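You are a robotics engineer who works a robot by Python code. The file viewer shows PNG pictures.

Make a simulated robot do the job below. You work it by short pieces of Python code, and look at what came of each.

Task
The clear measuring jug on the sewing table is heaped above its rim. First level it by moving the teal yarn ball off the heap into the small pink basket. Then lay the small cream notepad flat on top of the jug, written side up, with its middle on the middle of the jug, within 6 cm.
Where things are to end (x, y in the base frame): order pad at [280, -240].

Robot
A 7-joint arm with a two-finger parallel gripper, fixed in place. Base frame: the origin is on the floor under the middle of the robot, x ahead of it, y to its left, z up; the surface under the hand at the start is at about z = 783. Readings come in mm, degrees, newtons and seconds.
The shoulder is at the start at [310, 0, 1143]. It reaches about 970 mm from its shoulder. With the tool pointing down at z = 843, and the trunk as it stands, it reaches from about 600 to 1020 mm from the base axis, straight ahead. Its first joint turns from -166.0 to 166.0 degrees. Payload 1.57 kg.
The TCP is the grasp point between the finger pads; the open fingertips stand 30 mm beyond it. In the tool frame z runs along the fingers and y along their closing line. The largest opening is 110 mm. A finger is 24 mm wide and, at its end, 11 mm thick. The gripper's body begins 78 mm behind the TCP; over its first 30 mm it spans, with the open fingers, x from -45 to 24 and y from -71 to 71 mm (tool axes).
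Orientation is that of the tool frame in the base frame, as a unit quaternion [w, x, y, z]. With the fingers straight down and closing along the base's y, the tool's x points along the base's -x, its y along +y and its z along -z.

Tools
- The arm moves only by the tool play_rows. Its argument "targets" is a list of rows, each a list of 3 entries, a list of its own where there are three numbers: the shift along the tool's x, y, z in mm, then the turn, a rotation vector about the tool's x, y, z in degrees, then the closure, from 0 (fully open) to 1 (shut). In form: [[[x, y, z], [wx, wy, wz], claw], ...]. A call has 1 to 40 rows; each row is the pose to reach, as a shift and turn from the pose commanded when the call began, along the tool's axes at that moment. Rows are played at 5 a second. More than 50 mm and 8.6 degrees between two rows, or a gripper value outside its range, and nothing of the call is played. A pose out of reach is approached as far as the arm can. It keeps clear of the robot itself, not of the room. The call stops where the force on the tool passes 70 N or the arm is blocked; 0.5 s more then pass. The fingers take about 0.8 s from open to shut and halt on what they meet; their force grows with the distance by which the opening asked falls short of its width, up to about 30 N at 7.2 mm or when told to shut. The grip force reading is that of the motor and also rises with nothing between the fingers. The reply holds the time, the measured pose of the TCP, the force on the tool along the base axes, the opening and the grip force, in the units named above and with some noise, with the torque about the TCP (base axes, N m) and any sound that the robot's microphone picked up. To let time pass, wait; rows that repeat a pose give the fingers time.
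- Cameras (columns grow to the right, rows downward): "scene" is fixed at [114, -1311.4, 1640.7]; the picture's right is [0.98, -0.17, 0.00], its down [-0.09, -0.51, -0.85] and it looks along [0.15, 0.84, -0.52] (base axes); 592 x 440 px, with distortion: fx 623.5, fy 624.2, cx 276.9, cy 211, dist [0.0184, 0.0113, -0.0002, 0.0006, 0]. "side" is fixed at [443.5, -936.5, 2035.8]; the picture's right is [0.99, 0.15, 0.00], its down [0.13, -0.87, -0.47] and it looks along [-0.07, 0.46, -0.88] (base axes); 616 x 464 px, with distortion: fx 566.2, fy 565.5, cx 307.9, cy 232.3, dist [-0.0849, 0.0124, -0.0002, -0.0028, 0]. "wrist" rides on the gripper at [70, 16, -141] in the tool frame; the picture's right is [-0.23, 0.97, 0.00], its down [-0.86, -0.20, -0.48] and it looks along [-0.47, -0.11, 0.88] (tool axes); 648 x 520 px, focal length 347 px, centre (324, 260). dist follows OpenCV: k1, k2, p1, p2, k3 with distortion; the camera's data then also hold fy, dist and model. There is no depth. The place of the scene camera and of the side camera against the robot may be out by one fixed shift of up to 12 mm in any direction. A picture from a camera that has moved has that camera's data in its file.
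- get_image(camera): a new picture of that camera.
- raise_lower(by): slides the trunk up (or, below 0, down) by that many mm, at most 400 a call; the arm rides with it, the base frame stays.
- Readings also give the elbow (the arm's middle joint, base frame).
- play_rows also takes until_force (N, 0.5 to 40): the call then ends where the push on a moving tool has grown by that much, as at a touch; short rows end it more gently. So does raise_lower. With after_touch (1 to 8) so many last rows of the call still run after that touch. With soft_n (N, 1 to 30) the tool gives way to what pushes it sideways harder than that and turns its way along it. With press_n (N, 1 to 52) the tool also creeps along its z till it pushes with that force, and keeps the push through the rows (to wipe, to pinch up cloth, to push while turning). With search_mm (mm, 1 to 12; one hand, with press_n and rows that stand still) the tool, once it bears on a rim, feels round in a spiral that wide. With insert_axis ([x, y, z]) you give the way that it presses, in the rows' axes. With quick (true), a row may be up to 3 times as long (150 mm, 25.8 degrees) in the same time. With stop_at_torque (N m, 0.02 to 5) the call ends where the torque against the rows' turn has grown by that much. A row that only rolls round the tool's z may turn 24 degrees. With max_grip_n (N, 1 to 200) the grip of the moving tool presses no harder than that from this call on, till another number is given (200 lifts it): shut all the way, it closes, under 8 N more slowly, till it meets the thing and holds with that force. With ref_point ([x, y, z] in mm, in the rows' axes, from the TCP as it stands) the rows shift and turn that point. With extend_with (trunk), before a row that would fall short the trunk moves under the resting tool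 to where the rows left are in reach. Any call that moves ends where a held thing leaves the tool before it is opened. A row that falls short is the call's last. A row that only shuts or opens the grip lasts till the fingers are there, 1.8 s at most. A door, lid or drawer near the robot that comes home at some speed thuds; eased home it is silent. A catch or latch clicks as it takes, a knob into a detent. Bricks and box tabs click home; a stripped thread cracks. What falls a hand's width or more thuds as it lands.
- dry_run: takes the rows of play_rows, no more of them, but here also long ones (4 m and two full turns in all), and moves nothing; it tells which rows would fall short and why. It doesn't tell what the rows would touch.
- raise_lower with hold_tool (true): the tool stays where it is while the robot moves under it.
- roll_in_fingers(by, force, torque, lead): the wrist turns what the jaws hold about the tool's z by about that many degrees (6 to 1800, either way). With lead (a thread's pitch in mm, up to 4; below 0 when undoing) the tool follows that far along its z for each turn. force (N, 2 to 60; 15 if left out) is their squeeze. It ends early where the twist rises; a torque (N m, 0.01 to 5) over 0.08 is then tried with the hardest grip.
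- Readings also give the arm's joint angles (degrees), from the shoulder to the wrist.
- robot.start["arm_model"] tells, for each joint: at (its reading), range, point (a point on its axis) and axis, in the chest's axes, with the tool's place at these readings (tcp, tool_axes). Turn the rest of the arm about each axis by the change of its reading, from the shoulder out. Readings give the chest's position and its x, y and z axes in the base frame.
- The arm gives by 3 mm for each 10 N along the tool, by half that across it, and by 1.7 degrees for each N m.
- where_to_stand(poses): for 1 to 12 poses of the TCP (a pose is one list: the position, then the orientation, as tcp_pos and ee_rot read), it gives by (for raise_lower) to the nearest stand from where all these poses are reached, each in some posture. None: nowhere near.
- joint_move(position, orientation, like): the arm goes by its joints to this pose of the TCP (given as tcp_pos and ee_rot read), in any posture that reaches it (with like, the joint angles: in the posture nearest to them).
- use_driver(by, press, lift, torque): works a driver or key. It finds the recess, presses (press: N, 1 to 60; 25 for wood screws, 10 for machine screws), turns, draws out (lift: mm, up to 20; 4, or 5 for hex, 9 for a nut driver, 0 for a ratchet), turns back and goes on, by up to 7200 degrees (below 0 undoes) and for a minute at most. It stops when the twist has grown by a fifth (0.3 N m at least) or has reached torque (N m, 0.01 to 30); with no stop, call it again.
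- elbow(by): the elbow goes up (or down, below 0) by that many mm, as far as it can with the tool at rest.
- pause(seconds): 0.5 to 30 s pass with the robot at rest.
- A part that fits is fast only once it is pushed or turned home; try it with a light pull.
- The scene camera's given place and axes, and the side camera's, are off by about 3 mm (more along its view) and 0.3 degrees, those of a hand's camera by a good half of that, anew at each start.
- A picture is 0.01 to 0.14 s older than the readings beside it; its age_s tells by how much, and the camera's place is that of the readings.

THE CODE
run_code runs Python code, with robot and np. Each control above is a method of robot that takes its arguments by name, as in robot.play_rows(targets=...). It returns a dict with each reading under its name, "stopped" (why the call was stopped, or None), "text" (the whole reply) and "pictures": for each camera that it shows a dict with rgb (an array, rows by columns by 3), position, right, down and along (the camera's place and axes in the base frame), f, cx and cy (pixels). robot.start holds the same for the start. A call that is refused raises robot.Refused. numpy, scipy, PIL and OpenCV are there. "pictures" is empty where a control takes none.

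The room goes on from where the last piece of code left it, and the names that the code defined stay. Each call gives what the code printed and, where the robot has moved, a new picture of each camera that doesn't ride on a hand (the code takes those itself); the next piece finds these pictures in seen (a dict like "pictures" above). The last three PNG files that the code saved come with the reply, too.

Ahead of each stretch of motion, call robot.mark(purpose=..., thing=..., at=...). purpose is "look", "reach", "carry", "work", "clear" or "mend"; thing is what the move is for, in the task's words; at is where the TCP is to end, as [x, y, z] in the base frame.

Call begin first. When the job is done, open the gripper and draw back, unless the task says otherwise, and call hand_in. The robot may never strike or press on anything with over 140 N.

Request:
begin()

```text
The code runs in /workdir/runs/start0.
time_s: 0.0
tcp_pos: [363.7, -345.8, 1144.5]
ee_rot: [-0.001, 0.0, 1.0, 0.0]
force: [0.0, -0.7, 0.0]
moment: [0.02, 0.01, -0.02]
width: 110.1
gripper_force: 0.1
joint angles: [134.8, 99.4, -53.5, 120.2, 118.8, -115.2, -4.9]
elbow: [71.1, -288.3, 1226.8]
trunk travel left (down, up): [-318.0, 292.0]
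chest position: [309.9, 0.1, 1142.2]
chest axes: [[1.0, -0.0002, -0.0001], [0.0002, 1.0, 0.0006], [0.0001, -0.0006, 1.0]]
at 0 s; pictures: scene, side
```

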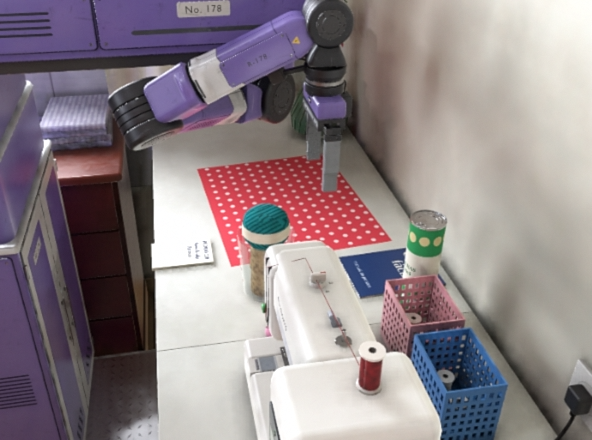

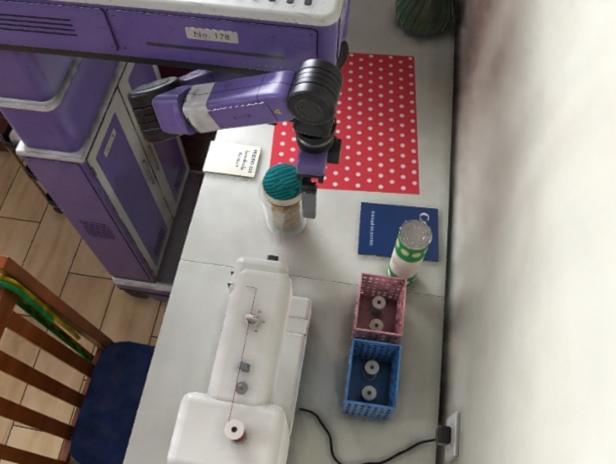

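```python
import cv2
from PIL import Image
print(robot.start.keys())
print(robot.start['arm_model'])
P={}
for c in ['scene','side','wrist']:
    r=robot.get_image(camera=c)
    P[c]=r['pictures'][c]
    print(c,{k:v for k,v in P[c].items() if k!='rgb'})
def crop(p,box,s,name):
    im=Image.fromarray(p['rgb']).crop(box)
    im=im.resize((im.width*s,im.height*s),Image.BICUBIC); im.save(name)
crop(P['scene'],(140,180,340,330),5,'a.png')
crop(P['side'],(190,120,350,260),6,'b.png')
crop(P['wrist'],(0,0,648,520),2,'c.png')
```

```text
dict_keys(['stopped', 'text', 'time_s', 'tcp_pos', 'ee_rot', 'force', 'moment', 'width', 'gripper_force', 'joint angles', 'elbow', 'trunk travel left (down, up)', 'chest position', 'chest axes', 'pictures', 'arm_model'])
{'at': [134.77, 99.4, -53.5, 120.18, 118.81, -115.17, -4.89], 'range': [[-164.0, 164.0], [-84.0, 124.0], [-147.0, 147.0], [2.0, 147.0], [-164.0, 164.0], [-115.0, 115.0], [-172.0, 172.0]], 'point': [[-0.1, 0.8, 100.8], [-0.1, 0.7, 0.8], [-79.6, -79.4, 19.5], [-240.9, -285.4, 85.6], [-153.9, -326.3, 148.2], [53.6, -344.1, 246.1], [53.6, -344.1, 176.1]], 'axis': [[0.0001, -0.0006, -1.0], [-0.71, 0.7042, -0.0005], [-0.6948, -0.7004, 0.1637], [-0.3299, 0.5126, 0.7927], [0.9017, -0.0773, 0.4253], [-0.0857, -0.9963, 0.0005], [0.0, -0.0005, -1.0]], 'slides': [False, False, False, False, False, False, False], 'tcp': [53.6, -344.2, 3.1], 'tool_axes': [[-1.0, 0.0004, 0.0], [0.0004, 1.0, -0.0005], [0.0, -0.0005, -1.0]]}
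scene {'position': array([  114. , -1311.4,  1640.7]), 'right': array([ 0.9849, -0.1729,  0.    ]), 'down': array([-0.0899, -0.512 , -0.8543]), 'along': array([ 0.1477,  0.8414, -0.5198]), 'f': 623.5, 'cx': 276.9, 'cy': 211.0, 'fy': 624.2, 'dist': array([ 0.0184,  0.0113, -0.0002,  0.0006,  0.    ]), 'model': 'radial', 'age_s': 0.024}
side {'position': array([ 443.5, -936.5, 2035.8]), 'right': array([0.9883, 0.1525, 0.    ]), 'down': array([ 0.1347, -0.8733, -0.4682]), 'along': array([-0.0714,  0.4627, -0.8836]), 'f': 566.2, 'cx': 307.9, 'cy': 232.3, 'fy': 565.5, 'dist': array([-0.0849,  0.0124, -0.0002, -0.0028,  0.    ]), 'model': 'radial', 'age_s': 0.039}
wrist {'position': array([ 293.2, -329.7, 1285.9]), 'right': array([0.2282, 0.9736, 0.0029]), 'down': array([ 0.8548, -0.2018,  0.4782]), 'along': array([ 0.4662, -0.1066, -0.8783]), 'f': 347.3, 'cx': 324.0, 'cy': 260.0, 'age_s': 0.019}
at 0 s; pictures: a.png, b.png, c.png
```

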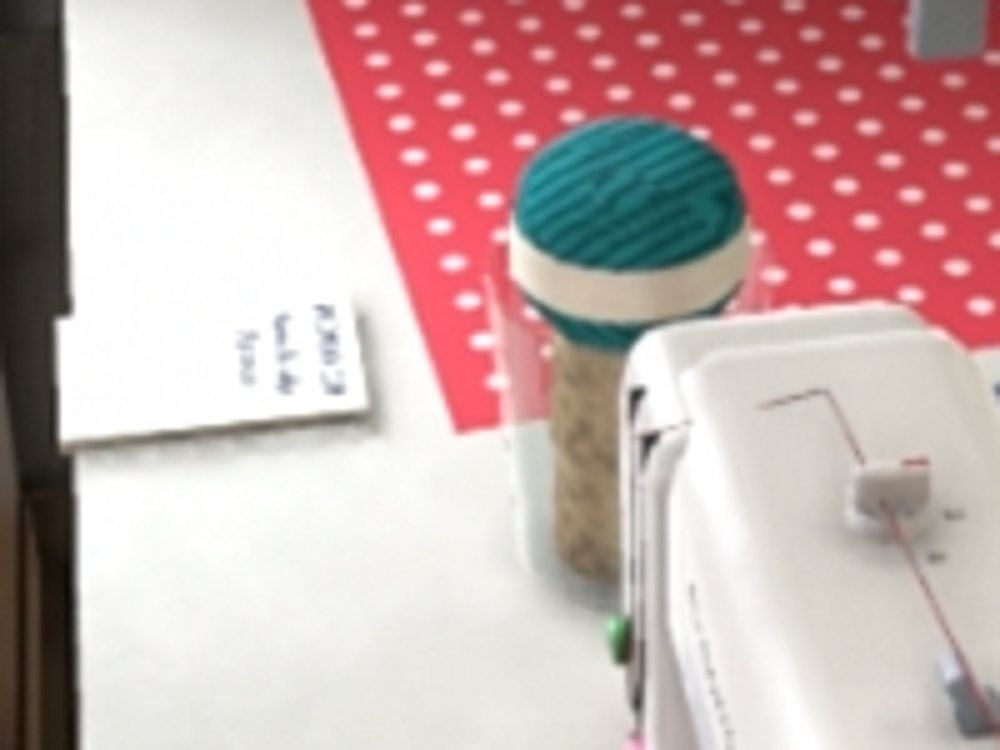

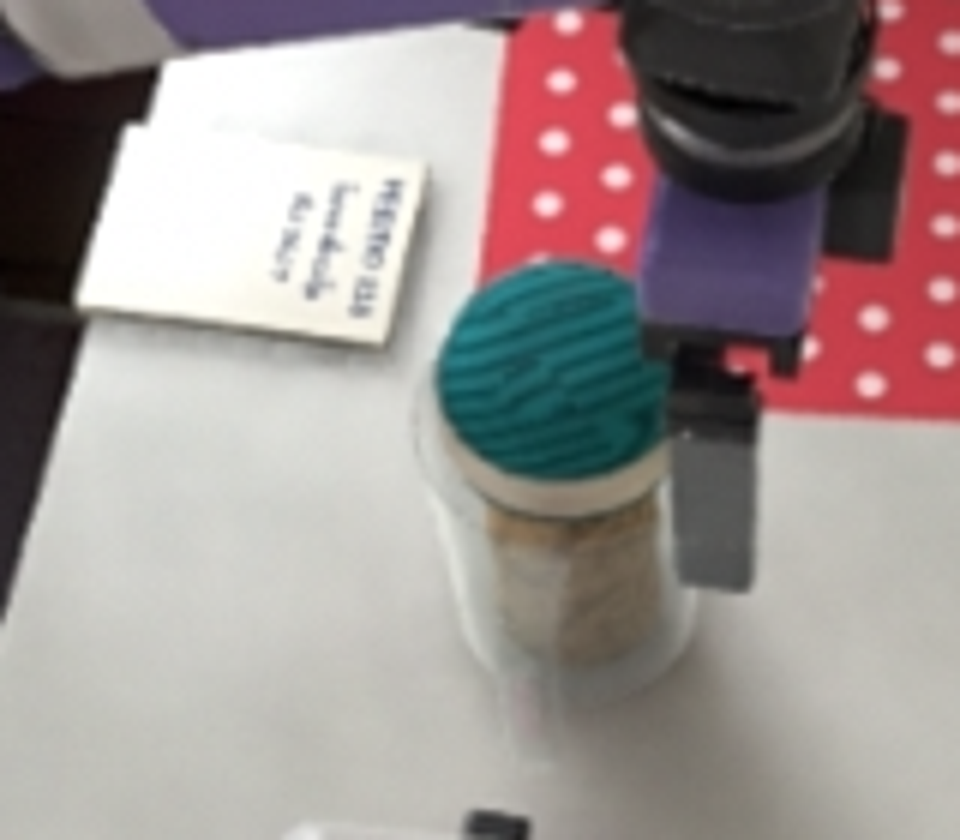

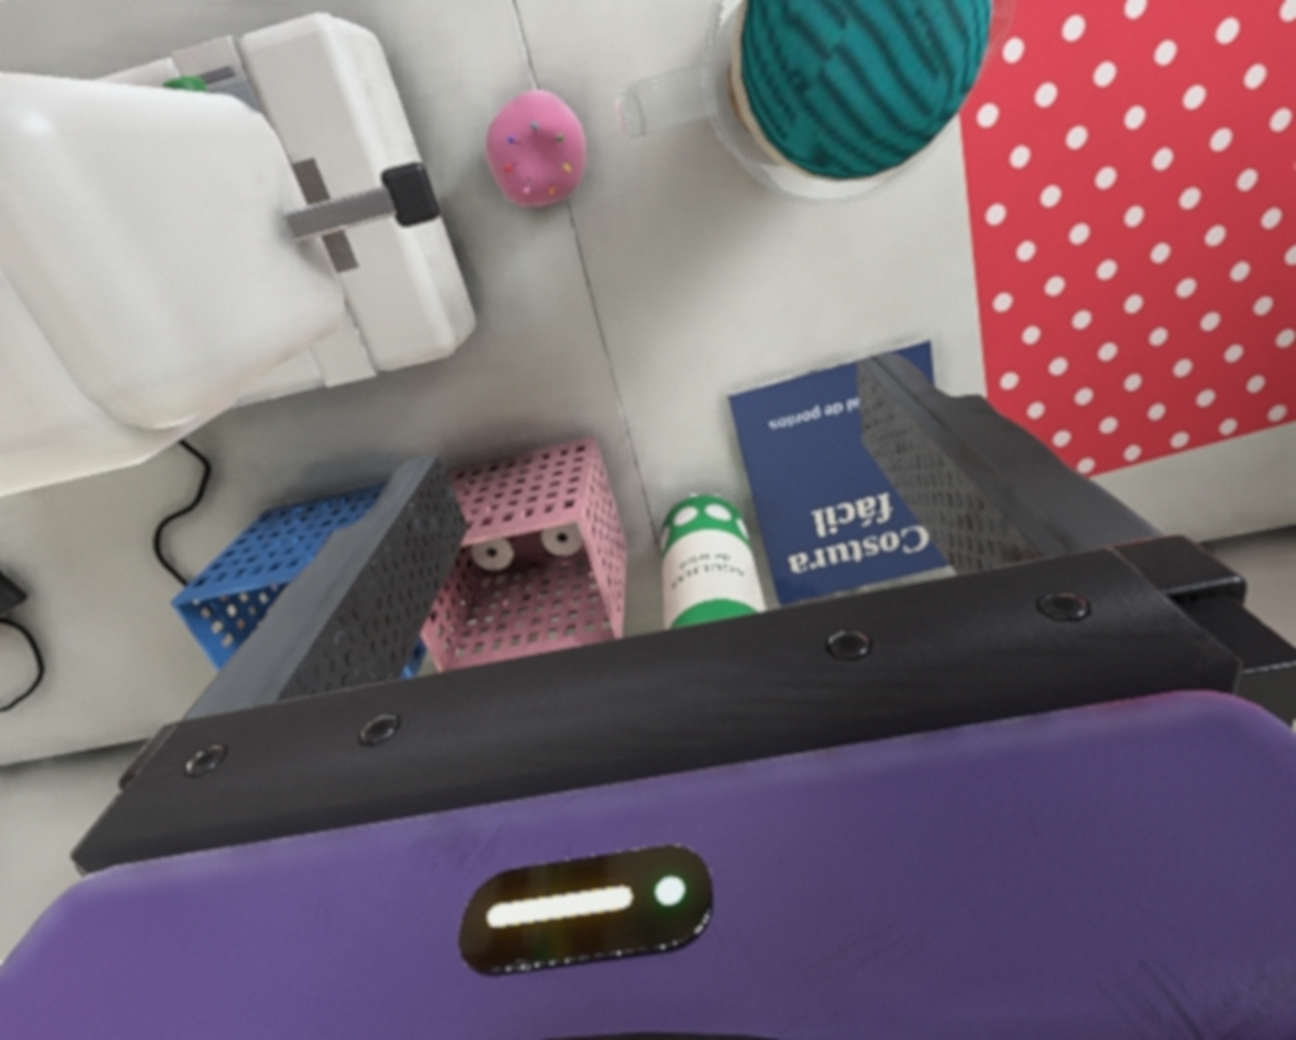

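```python
from scipy.spatial.transform import Rotation as Rot
def K(p): return np.array([[p['f'],0,p['cx']],[0,p.get('fy',p['f']),p['cy']],[0,0,1.]])
def Rm(p): return np.array([p['right'],p['down'],p['along']],float)
def ray(p,uv):
    d=np.array(p.get('dist',np.zeros(5)),float)
    n=cv2.undistortPoints(np.array([[uv]],float),K(p),d)[0,0]
    v=Rm(p).T@np.array([n[0],n[1],1]); return np.array(p['position'],float),v/np.linalg.norm(v)
def onz(p,uv,z):
    o,v=ray(p,uv); return o+v*(z-o[2])/v[2]
def proj(p,X):
    X=np.atleast_2d(np.array(X,float)); c=(X-p['position'])@Rm(p).T
    d=np.array(p.get('dist',np.zeros(5)),float)
    return cv2.projectPoints(c,np.zeros(3),np.zeros(3),K(p),d)[0][:,0]
def tri(*obs):
    A=np.zeros((3,3));b=np.zeros(3)
    for p,uv in obs:
        o,v=ray(p,uv);M=np.eye(3)-np.outer(v,v);A+=M;b+=M@o
    X=np.linalg.solve(A,b)
    return X.round(1),[ (proj(p,X)[0]-uv).round(1) for p,uv in obs]
S,D,W=P['scene'],P['side'],P['wrist']
a=lambda u,v:(140+(u+.5)/5-.5,180+(v+.5)/5-.5)
b=lambda u,v:(190+(u+.5)/6-.5,120+(v+.5)/6-.5)
c=lambda u,v:((u+.5)/2-.5,(v+.5)/2-.5)
print('pad',tri((S,a(58,443)),(D,b(78,302))),tri((S,a(366,408)),(D,b(384,342))),tri((S,a(55,318)),(D,b(125,126))),tri((S,a(350,290)),(D,b(426,162))),sep='\n')
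print('ball',tri((S,a(631,235)),(D,b(560,388))))
print('book',tri((S,(339,257)),(D,(361,202)),(W,c(930,342))))
print('book',tri((S,(361,298)),(D,(358,254)),(W,c(728,395))))
print('cloth',tri((S,(391,240)),(D,(420,194))), onz(S,a(456,434),783))
crop(P['scene'],(360,190,530,440),5,'a.png')
crop(P['side'],(320,190,460,430),5,'b.png')
crop(P['wrist'],(280,0,540,130),5,'c.png')
```

```text
pad
(array([  34.8, -141.3,  793.9]), [array([1.9, 0.9]), array([-1.5, -1. ])])
(array([ 173.9, -144.6,  798.4]), [array([1.8, 0.8]), array([-1.4, -1. ])])
(array([ 34.3, -47.8, 799.4]), [array([1.9, 0.9]), array([-1.5, -1. ])])
(array([174.2, -47.9, 799.8]), [array([1.5, 0.7]), array([-1.2, -0.9])])
ball (array([ 278.8, -253.5,  951. ]), [array([1. , 0.5]), array([-0.8, -0.6])])
book (array([ 463.2, -165.1,  786.8]), [array([0.1, 1.5]), array([-0. , -3.1]), array([-3.5,  1.3])])
book (array([ 472.6, -311.7,  779.6]), [array([-0.2,  2.2]), array([ 0.1, -2.9]), array([-2.2,  1.8])])
cloth (array([ 607.8, -127.6,  794.7]), [array([2.4, 0.9]), array([-1.8, -1.5])]) [ 210.34032214 -146.78649909  783.        ]
at 0 s; pictures: a.png, b.png, c.png
```

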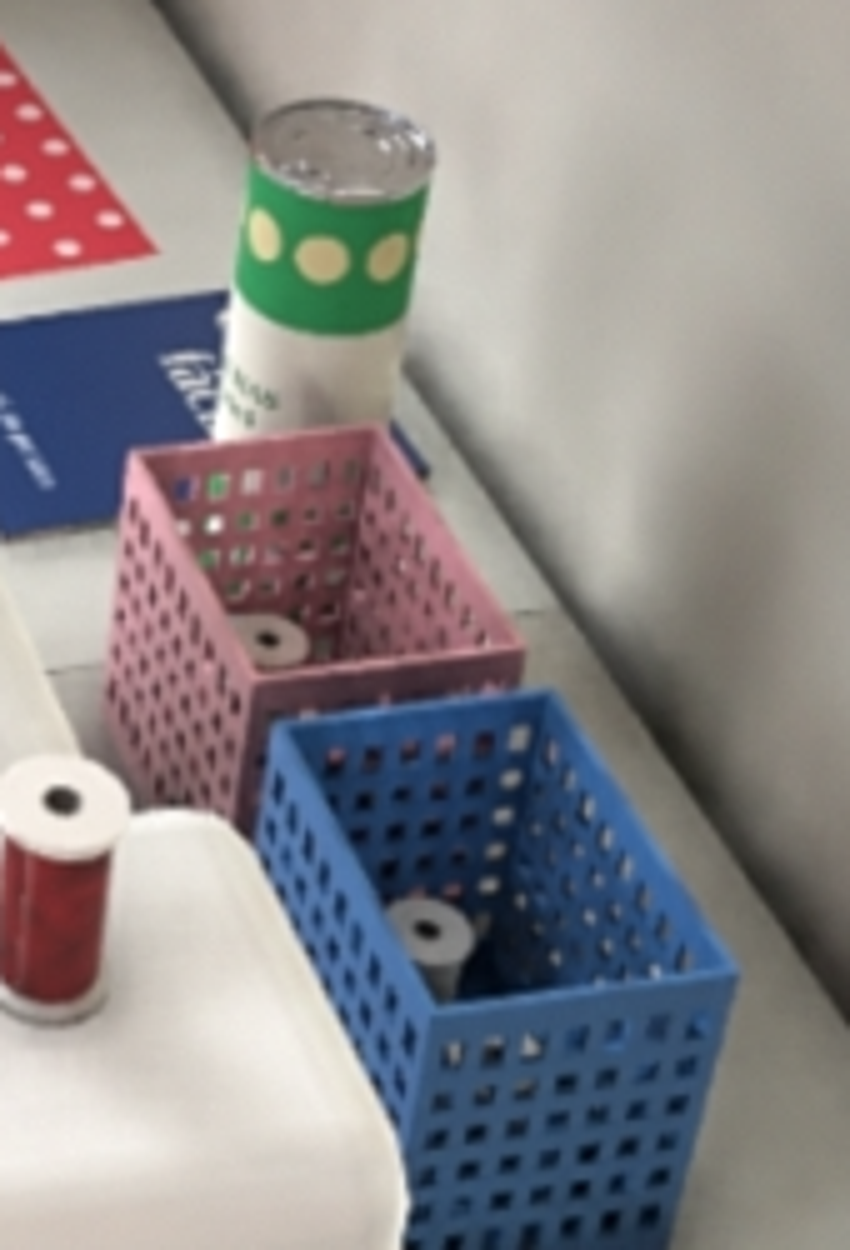

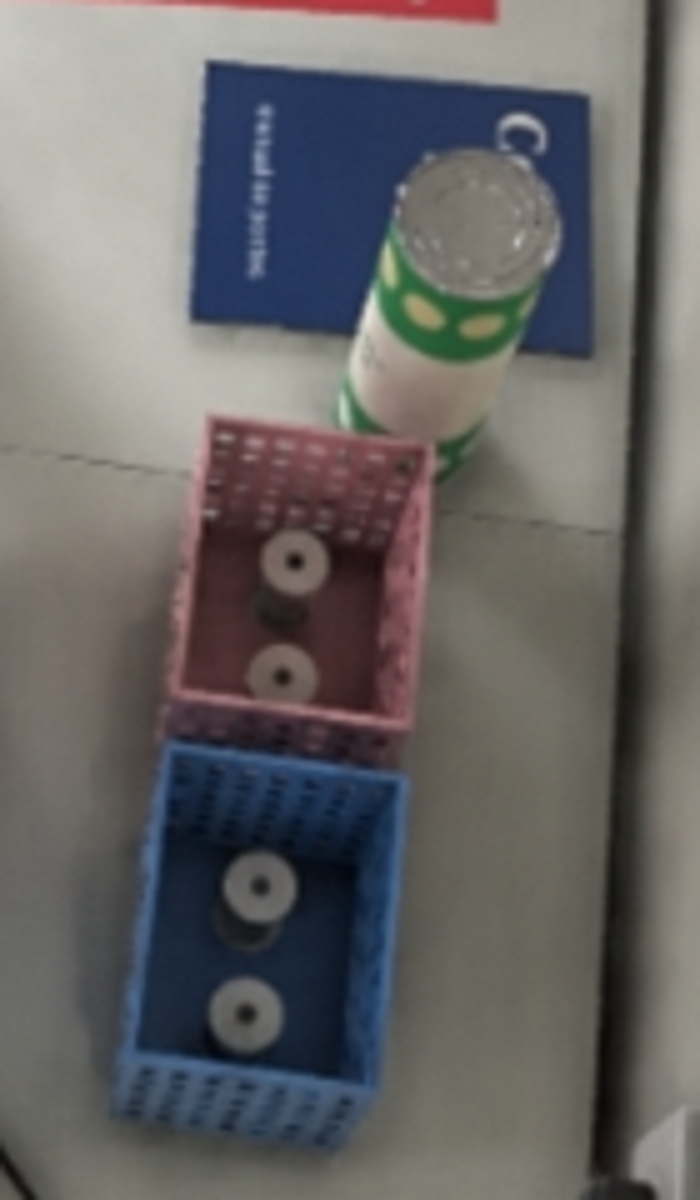

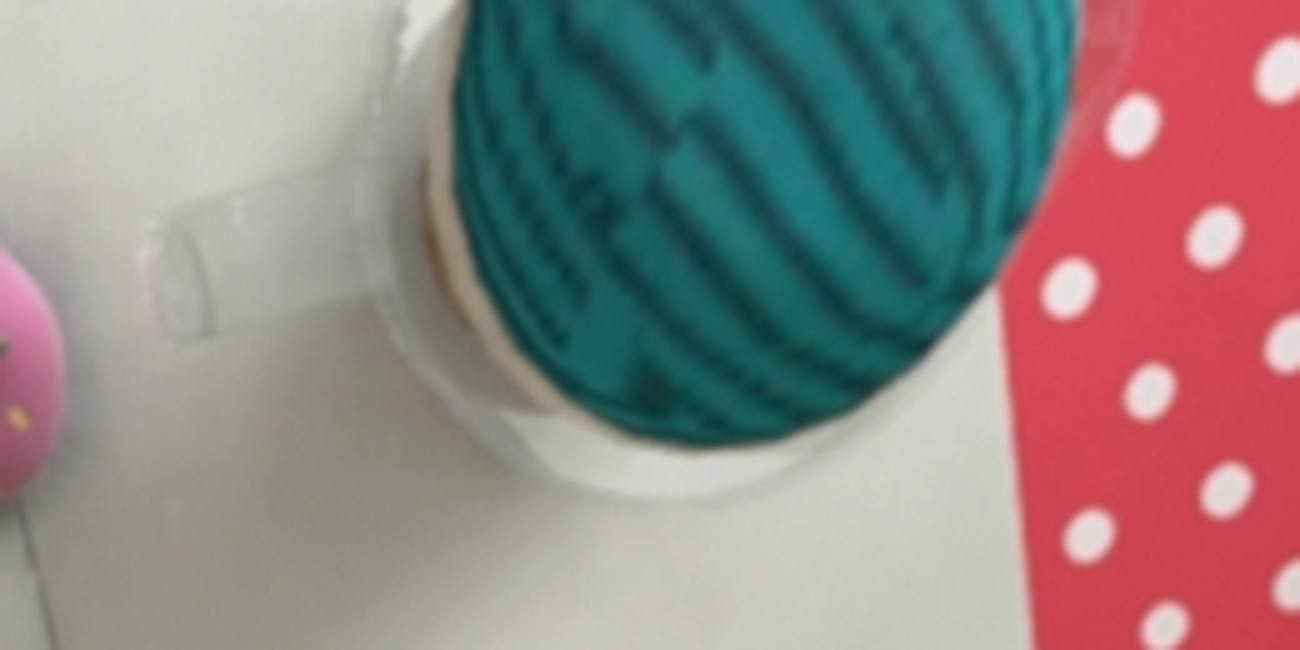

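```python
def avg(cam,n=8):
    ps=[robot.get_image(camera=cam)['pictures'][cam] for _ in range(n)]
    p=dict(ps[0]); p['rgb']=np.mean([q['rgb'].astype(float) for q in ps],0).round().astype(np.uint8)
    for k in ['position','right','down','along']: p[k]=np.mean([q[k] for q in ps],0)
    return p
S,D,W=avg('scene'),avg('side'),avg('wrist')
a=lambda u,v:(360+(u+.5)/5-.5,190+(v+.5)/5-.5)
b=lambda u,v:(320+(u+.5)/5-.5,190+(v+.5)/5-.5)
print(tri((S,a(128,452)),(D,b(208,416))))
print(tri((S,a(383,425)),(D,b(435,443))))
print(tri((S,a(526,648)),(D,b(412,727))))
print(tri((S,a(255,682)),(D,b(172,697))))
print('spool',tri((S,a(267,638)),(D,b(295,561))),tri((S,a(267,638)),(D,b(295,561)),(W,c(562,538))))
print('spool2',tri((D,b(283,677)),(W,c(491,553))))
print('can',tri((S,a(343,150)),(D,b(477,222))))
print('bluespool',tri((S,a(427,930)),(D,b(260,886))))
def gcrop(p,box,s,name,pts=None,gain=None,step=10):
    from PIL import ImageDraw
    arr=p['rgb']
    if gain is not None:
        arr=np.clip((arr.astype(float)-gain[0])*255/(gain[1]-gain[0]),0,255).astype(np.uint8)
    im=Image.fromarray(arr).crop(box); im=im.resize((im.width*s,im.height*s),Image.BICUBIC)
    d=ImageDraw.Draw(im)
    for u in range(-(-box[0]//step)*step,box[2],step):
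        x=(u-box[0]+.5)*s; d.line([(x,0),(x,8)],fill='red'); d.text((x+2,8),str(u),fill='red')
    for v in range(-(-box[1]//step)*step,box[3],step):
        y=(v-box[1]+.5)*s; d.line([(0,y),(8,y)],fill='red'); d.text((10,y-5),str(v),fill='red')
    if pts is not None:
        for u,v in proj(p,pts):
            x=(u-box[0]+.5)*s;y=(v-box[1]+.5)*s; d.ellipse([x-1.5,y-1.5,x+1.5,y+1.5],fill='blue')
    im.save(name)
gcrop(S,(220,130,360,320),6,'a.png')
gcrop(D,(245,150,335,260),10,'b.png',gain=(90,230))
gcrop(W,(180,150,500,350),4,'c.png')
```

```text
(array([ 478.4, -430.6,  921.6]), [array([2.1, 0.8]), array([-1.4, -1.2])])
(array([ 577.9, -429.3,  921.2]), [array([1.2, 0.4]), array([-0.8, -0.7])])
(array([ 578. , -556.6,  920.1]), [array([1.5, 0.6]), array([-0.9, -0.9])])
(array([ 479. , -559. ,  921.9]), [array([1.4, 0.6]), array([-0.9, -0.8])])
spool (array([ 527.7, -464.3,  852.7]), [array([1.7, 0.7]), array([-1.1, -1. ])]) (array([ 531.2, -453.3,  838.2]), [array([0.5, 2.5]), array([ 0.2, -3. ]), array([-1.9,  0.9])])
spool2 (array([ 534.2, -510.8,  827.6]), [array([ 0.9, -0.4]), array([-1., -1.])])
can (array([ 577.3, -364.5, 1004. ]), [array([1.5, 0.5]), array([-1.1, -0.9])])
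bluespool (array([ 528.3, -612.6,  850.9]), [array([1.5, 0.6]), array([-0.9, -0.8])])
at 0 s; pictures: a.png, b.png, c.png
```

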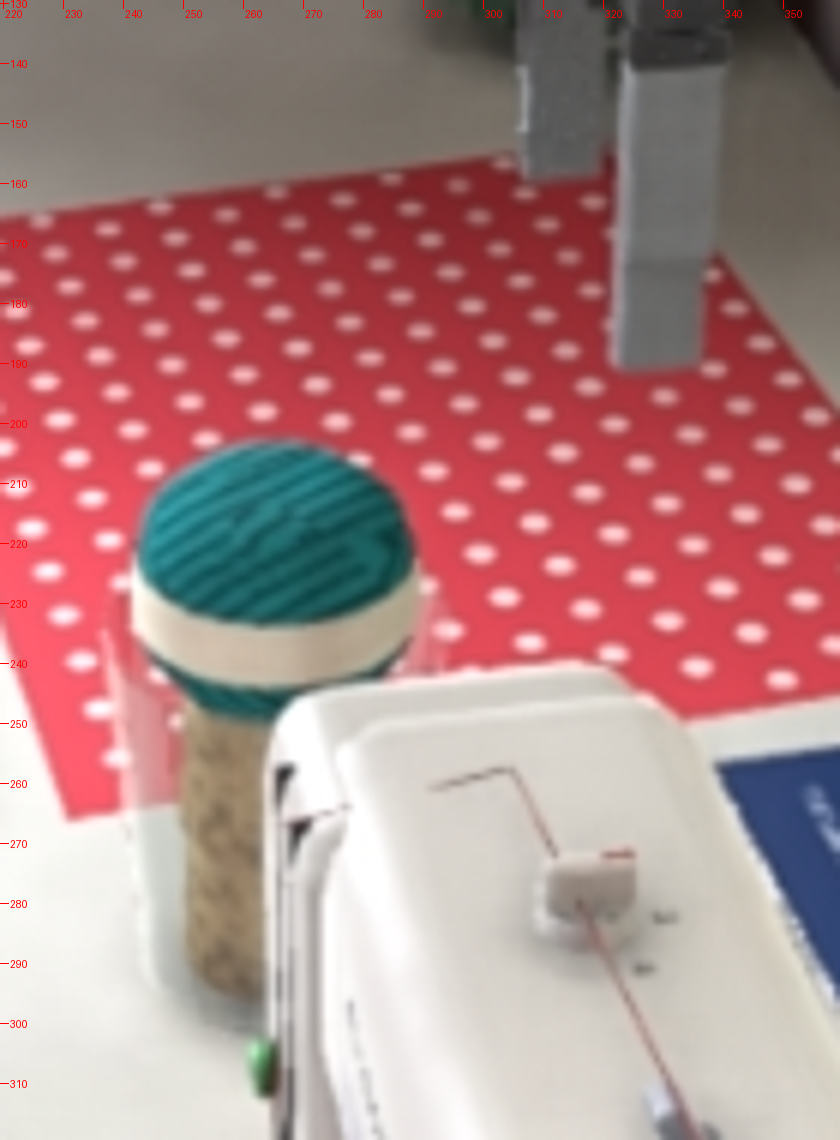

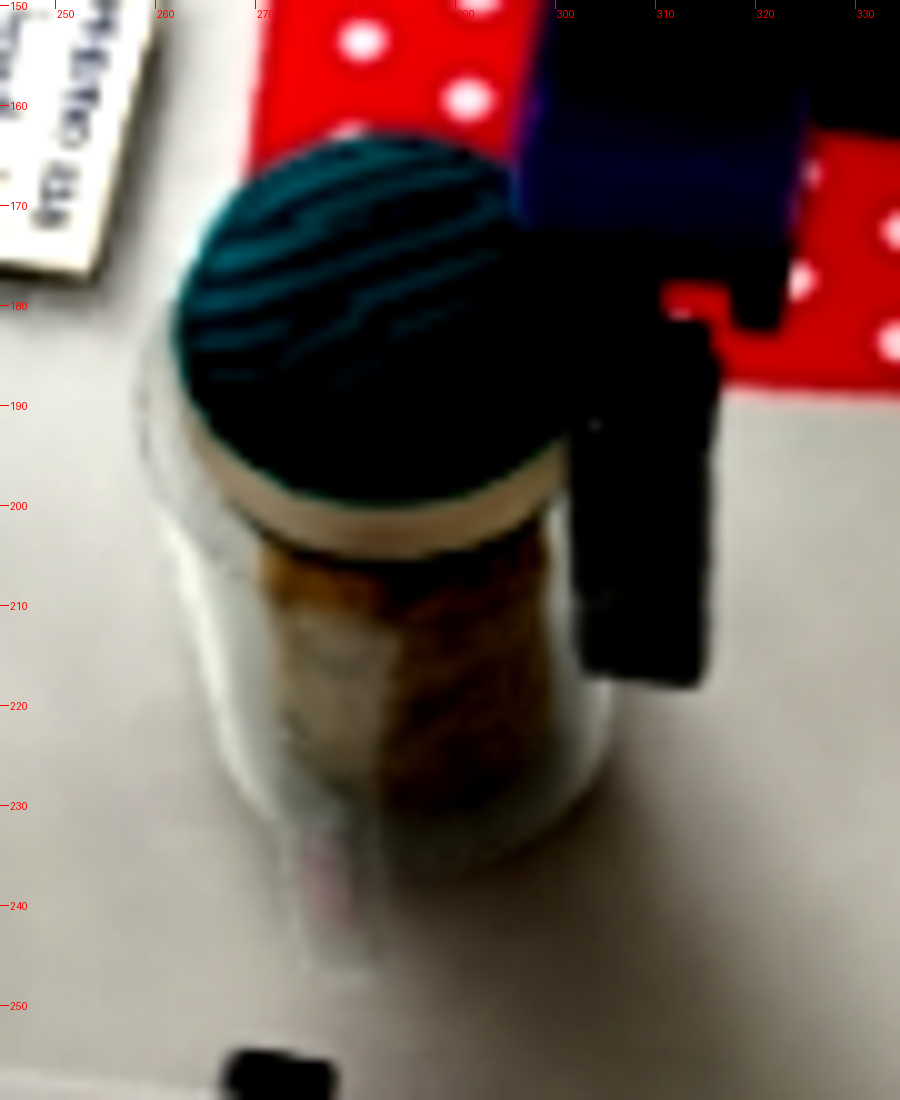

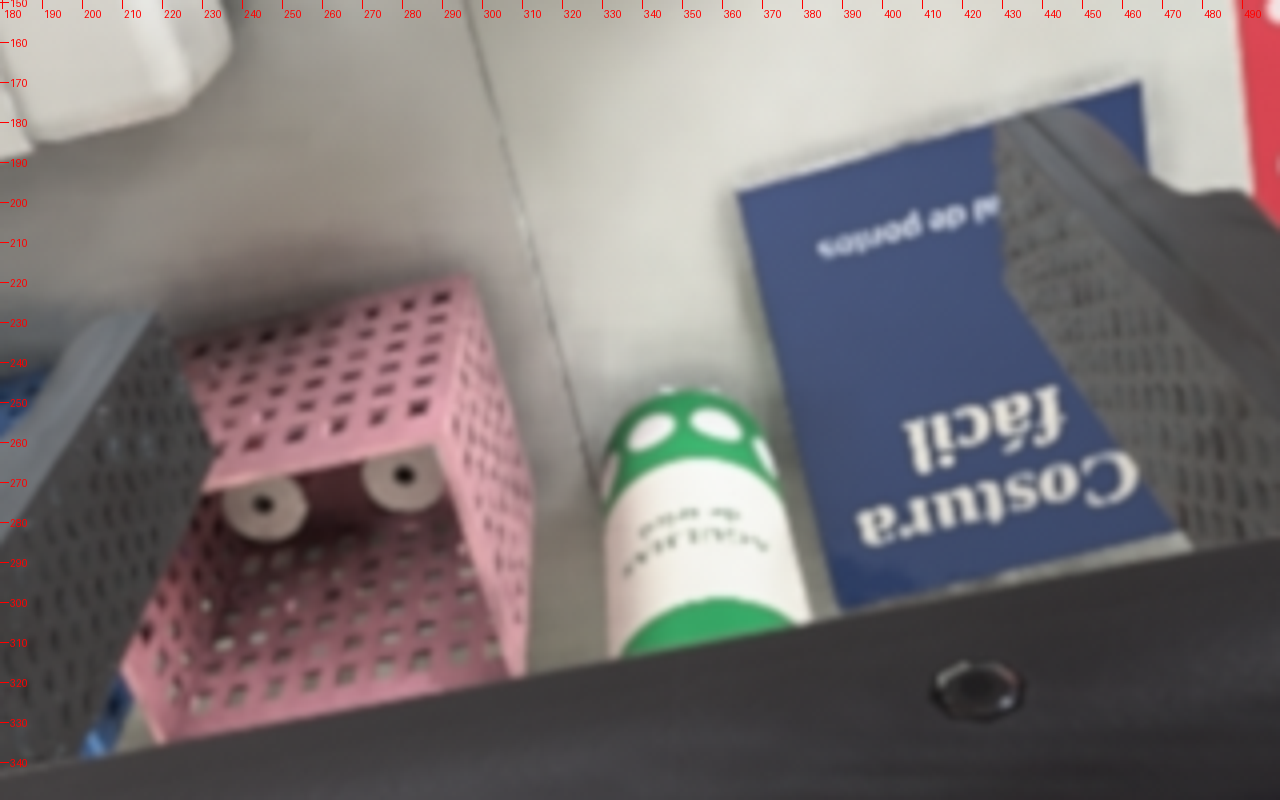

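```python
from scipy import ndimage as ndi
from scipy.optimize import least_squares
def dots(p,amin=3,amax=300):
    im=p['rgb'].astype(float); red=(im[...,0]-im[...,1])/(im[...,0]+1)
    m=red>0.42
    l,n=ndi.label(m); sz=ndi.sum(m,l,range(1,n+1)); big=l==(np.argmax(sz)+1)
    holes=ndi.binary_fill_holes(big)&~big
    l,n=ndi.label(holes); out=[]
    for i in range(1,n+1):
        k=l==i
        if amin<=k.sum()<=amax:
            k2=ndi.binary_dilation(k); w=np.clip(0.6-red,0,None)*k2
            v,u=ndi.center_of_mass(w); out.append((u,v))
    return np.array(out)
dS,dD,dW=dots(S),dots(D),dots(W)
gS,gD,gW=[np.array([onz(p,q,784) for q in d]) for p,d in ((S,dS),(D,dD),(W,dW))]
print(len(dS),len(dD),len(dW))
from PIL import ImageDraw
im=Image.new('RGB',(1000,1000),'white');d=ImageDraw.Draw(im)
for g,col in ((gS,'red'),(gD,'green'),(gW,'blue')):
    for x,y,z in g:
        u=(x-170)*2;v=1000-(y+170)*2; d.ellipse([u-3,v-3,u+3,v+3],fill=col)
im.save('a.png')
print(proj(S,[[351.7,-411.8,1114.5],[375.7,-411.8,1114.5],[351.7,-290.8,1114.5],[375.7,-290.8,1114.5]]),proj(D,[[351.7,-411.8,1114.5],[375.7,-411.8,1114.5]]))
```

```text
122 97 54
[[322.88707702 191.99651326]
 [336.53041767 190.79705557]
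 [307.70226338 160.51784947]
 [320.20333886 159.51604677]] [[302.19591625 211.43714087]
 [314.83510206 213.12748895]]
at 0 s; pictures: a.png
```

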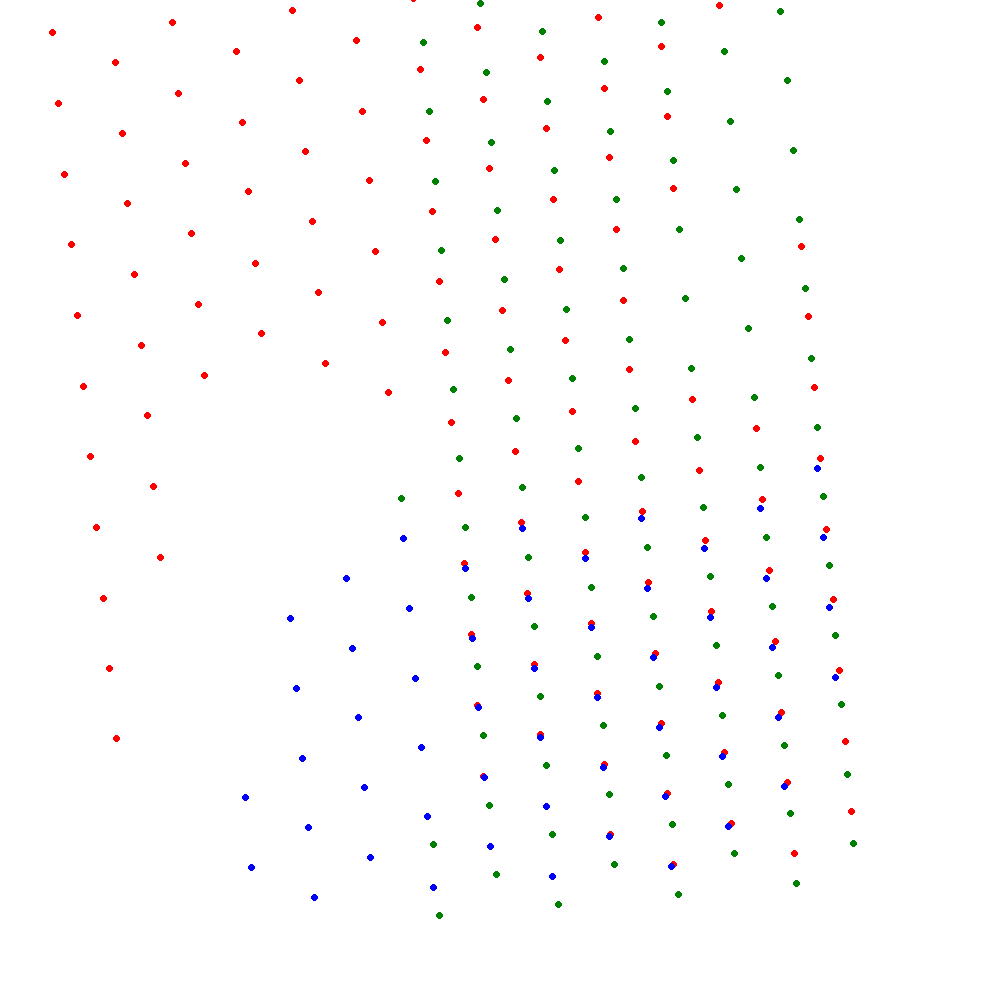

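```python
tracks=[]  # (obs list, z or None)
gD2=gD+[-3,14,0]
used=set()
for i,g in enumerate(gD2):
    obs=[('D',dD[i])]
    j=np.argmin(np.linalg.norm(gS-g,axis=1))
    if np.linalg.norm(gS[j]-g)<9: obs.append(('S',dS[j]))
    j=np.argmin(np.linalg.norm(gW-g,axis=1))
    if np.linalg.norm(gW[j]-g)<9: obs.append(('W',dW[j]))
    if len(obs)>1 and i%2==0: tracks.append((obs,g,True))
cw=lambda u,v:(180+(u+.5)/4-.5,150+(v+.5)/4-.5)
feat=[[('S',a(267,638)),('D',b(295,561)),('W',cw(405,474))],[('S',a(128,452)),('D',b(208,416))],[('S',a(383,425)),('D',b(435,443))],[('S',a(526,648)),('D',b(412,727))],[('S',a(255,682)),('D',b(172,697))],[('S',a(343,150)),('D',b(477,222))],[('S',a(427,930)),('D',b(260,886))],[('D',b(283,677)),('W',cw(263,504))]]
C0={'S':S,'D':D,'W':W}
for f in feat: tracks.append((f,tri(*[(C0[k],uv) for k,uv in f])[0],False))
known=[('S',[351.7,-411.8,1114.5],(323.1,191.4)),('S',[375.7,-411.8,1114.5],(336.6,190.8)),('S',[351.7,-290.8,1114.5],(307.3,159.9)),('S',[375.7,-290.8,1114.5],(319.6,159.3)),('D',[351.7,-411.8,1114.5],(302.6,217.2)),('D',[375.7,-411.8,1114.5],(315.0,218.4))]
def adj(p,dp,dr):
    q=dict(p); R=Rot.from_rotvec(np.radians(dr)).as_matrix()
    q['position']=np.array(p['position'])+dp
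    for k in ['right','down','along']: q[k]=R@np.array(p[k])
    return q
def cams(x): return {'S':adj(S,x[0:3]+x[3:6],x[6:9]),'D':adj(D,x[0:3]+x[9:12],x[12:15]),'W':adj(W,x[15:18],x[18:21])}
def res(x):
    C=cams(x); r=list(x[0:3]/6)+list(x[3:6]/3)+list(x[6:9]/.3)+list(x[9:12]/3)+list(x[12:15]/.3)+list(x[15:18]/1.7)+list(x[18:21]/.17)+[(x[21])/2]
    X=x[22:].reshape(-1,3)
    pr={k:proj(C[k],X) for k in C}
    for i,(obs,_,pl) in enumerate(tracks):
        for k,uv in obs: r+=list((pr[k][i]-uv)/.4)
        if pl: r.append((X[i,2]-784-x[21])/.1)
    for k,Xk,uv in known: r+=list((proj(C[k],Xk)[0]-uv)/.7)
    return np.array(r)
x0=np.concatenate([np.zeros(22)]+[t[1] for t in tracks])
sol=least_squares(res,x0); xc=sol.x
print(xc[:22].round(2),np.sqrt(np.mean(sol.fun**2)))
print(xc[22:].reshape(-1,3)[-8:].round(1))
C=cams(xc); S1,D1,W1=C['S'],C['D'],C['W']
fixS=lambda p:adj(p,xc[0:3]+xc[3:6],xc[6:9])
fixD=lambda p:adj(p,xc[0:3]+xc[9:12],xc[12:15])
a0=lambda u,v:(140+(u+.5)/5-.5,180+(v+.5)/5-.5)
b0=lambda u,v:(190+(u+.5)/6-.5,120+(v+.5)/6-.5)
print('pad',tri((S1,a0(58,443)),(D1,b0(78,302))),tri((S1,a0(366,408)),(D1,b0(384,342))),tri((S1,a0(55,318)),(D1,b0(125,126))),tri((S1,a0(350,290)),(D1,b0(426,162))),sep='\n')
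print('ball',tri((S1,(265.6,226.5)),(D1,(282.8,184))))
print('table edge',[onz(S1,q,783).round() for q in [a0(76,460),a0(80,740),a0(70,300),a0(66,10)]],[onz(D1,q,783).round() for q in [b0(88,325),b0(0,640),b0(160,65)]])
gcrop(S,(140,225,230,285),12,'a.png')
gcrop(D,(190,125,275,195),12,'b.png')
```

```text
[-0.34  6.97  0.06  0.08  2.41 -2.04 -0.13  0.12 -0.21 -0.17 -0.67  2.06
  0.19  0.05  0.04  0.14 -0.48  1.12 -0.02 -0.05  0.06 -0.88] 0.213935206389651
[[ 529.4 -449.6  841.5]
 [ 479.5 -416.5  912.4]
 [ 580.4 -414.9  911. ]
 [ 580.  -543.8  910.6]
 [ 480.  -546.6  913.3]
 [ 580.  -349.3  994.4]
 [ 529.6 -600.4  841.4]
 [ 529.8 -505.2  840.8]]
pad
(array([  32.7, -125. ,  785.8]), [array([0.2, 0.1]), array([-0.2, -0.1])])
(array([ 172.8, -127.6,  789.2]), [array([0.1, 0. ]), array([-0.1, -0.1])])
(array([ 32.3, -30.3, 791. ]), [array([0.1, 0. ]), array([-0.1, -0.1])])
(array([173.2, -29.6, 790.2]), [array([-0.2, -0.1]), array([0.2, 0.1])])
ball (array([ 278.3, -237.5,  943. ]), [array([-0.7, -0.3]), array([0.6, 0.4])])
table edge [array([  40., -135.,  783.]), array([  39., -324.,  783.]), array([ 39.,  -4., 783.]), array([ 39., 295., 783.])] [array([  40., -135.,  783.]), array([  41., -296.,  783.]), array([ 38.,  12., 783.])]
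at 0 s; pictures: a.png, b.png
```

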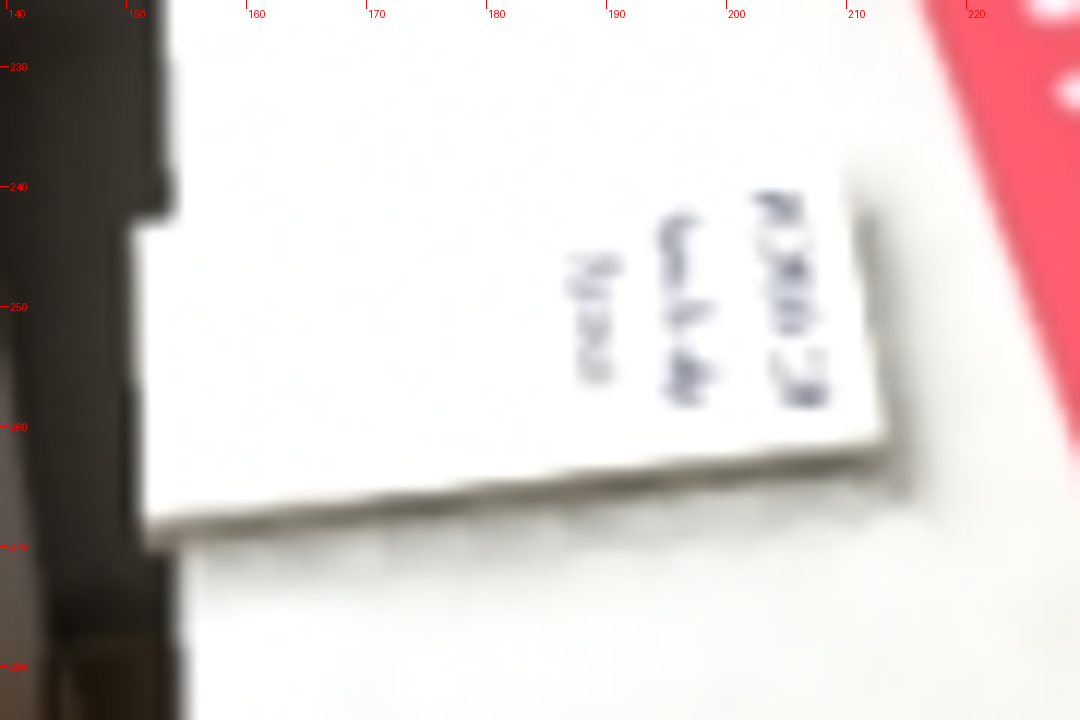

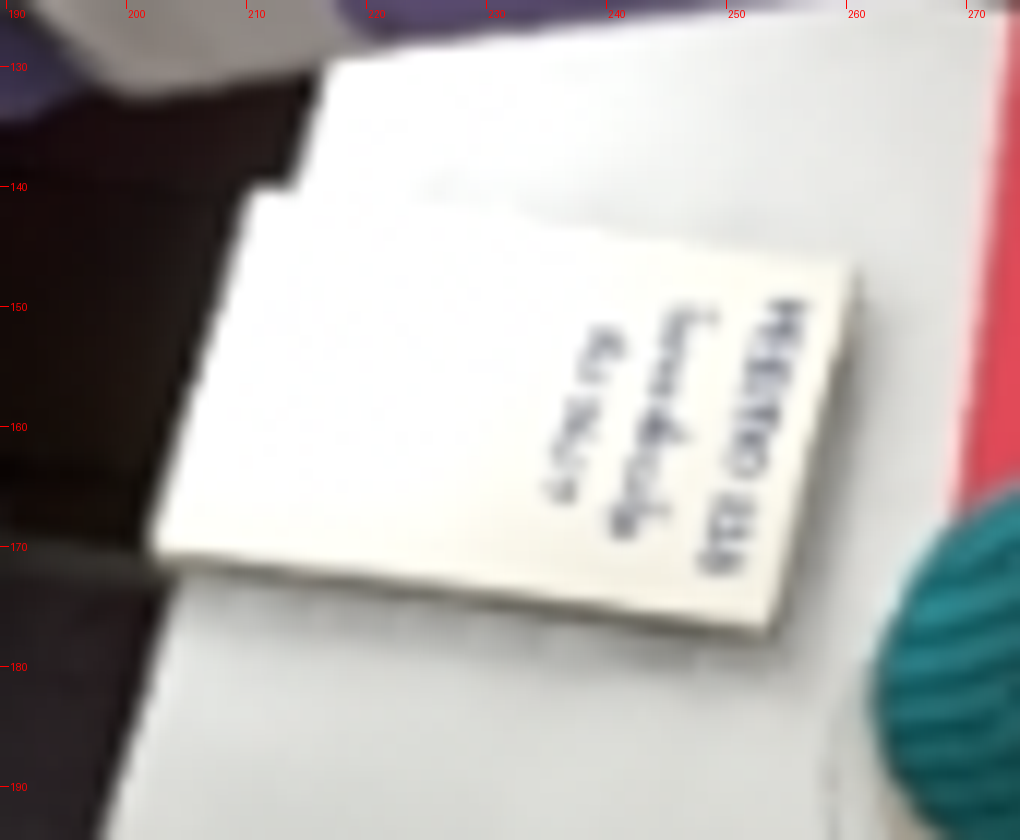

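```python
def circ(cx,cy,z,r,n=60):
    t=np.linspace(0,2*np.pi,n,endpoint=False); return np.c_[cx+r*np.cos(t),cy+r*np.sin(t),np.full(n,z)]
gcrop(S1,(228,195,304,265),14,'a.png',step=5)
gcrop(D1,(250,155,315,225),14,'b.png',step=5)
gcrop(W1,(340,0,520,110),7,'c.png')
```

```text
at 0 s; pictures: a.png, b.png, c.png
```

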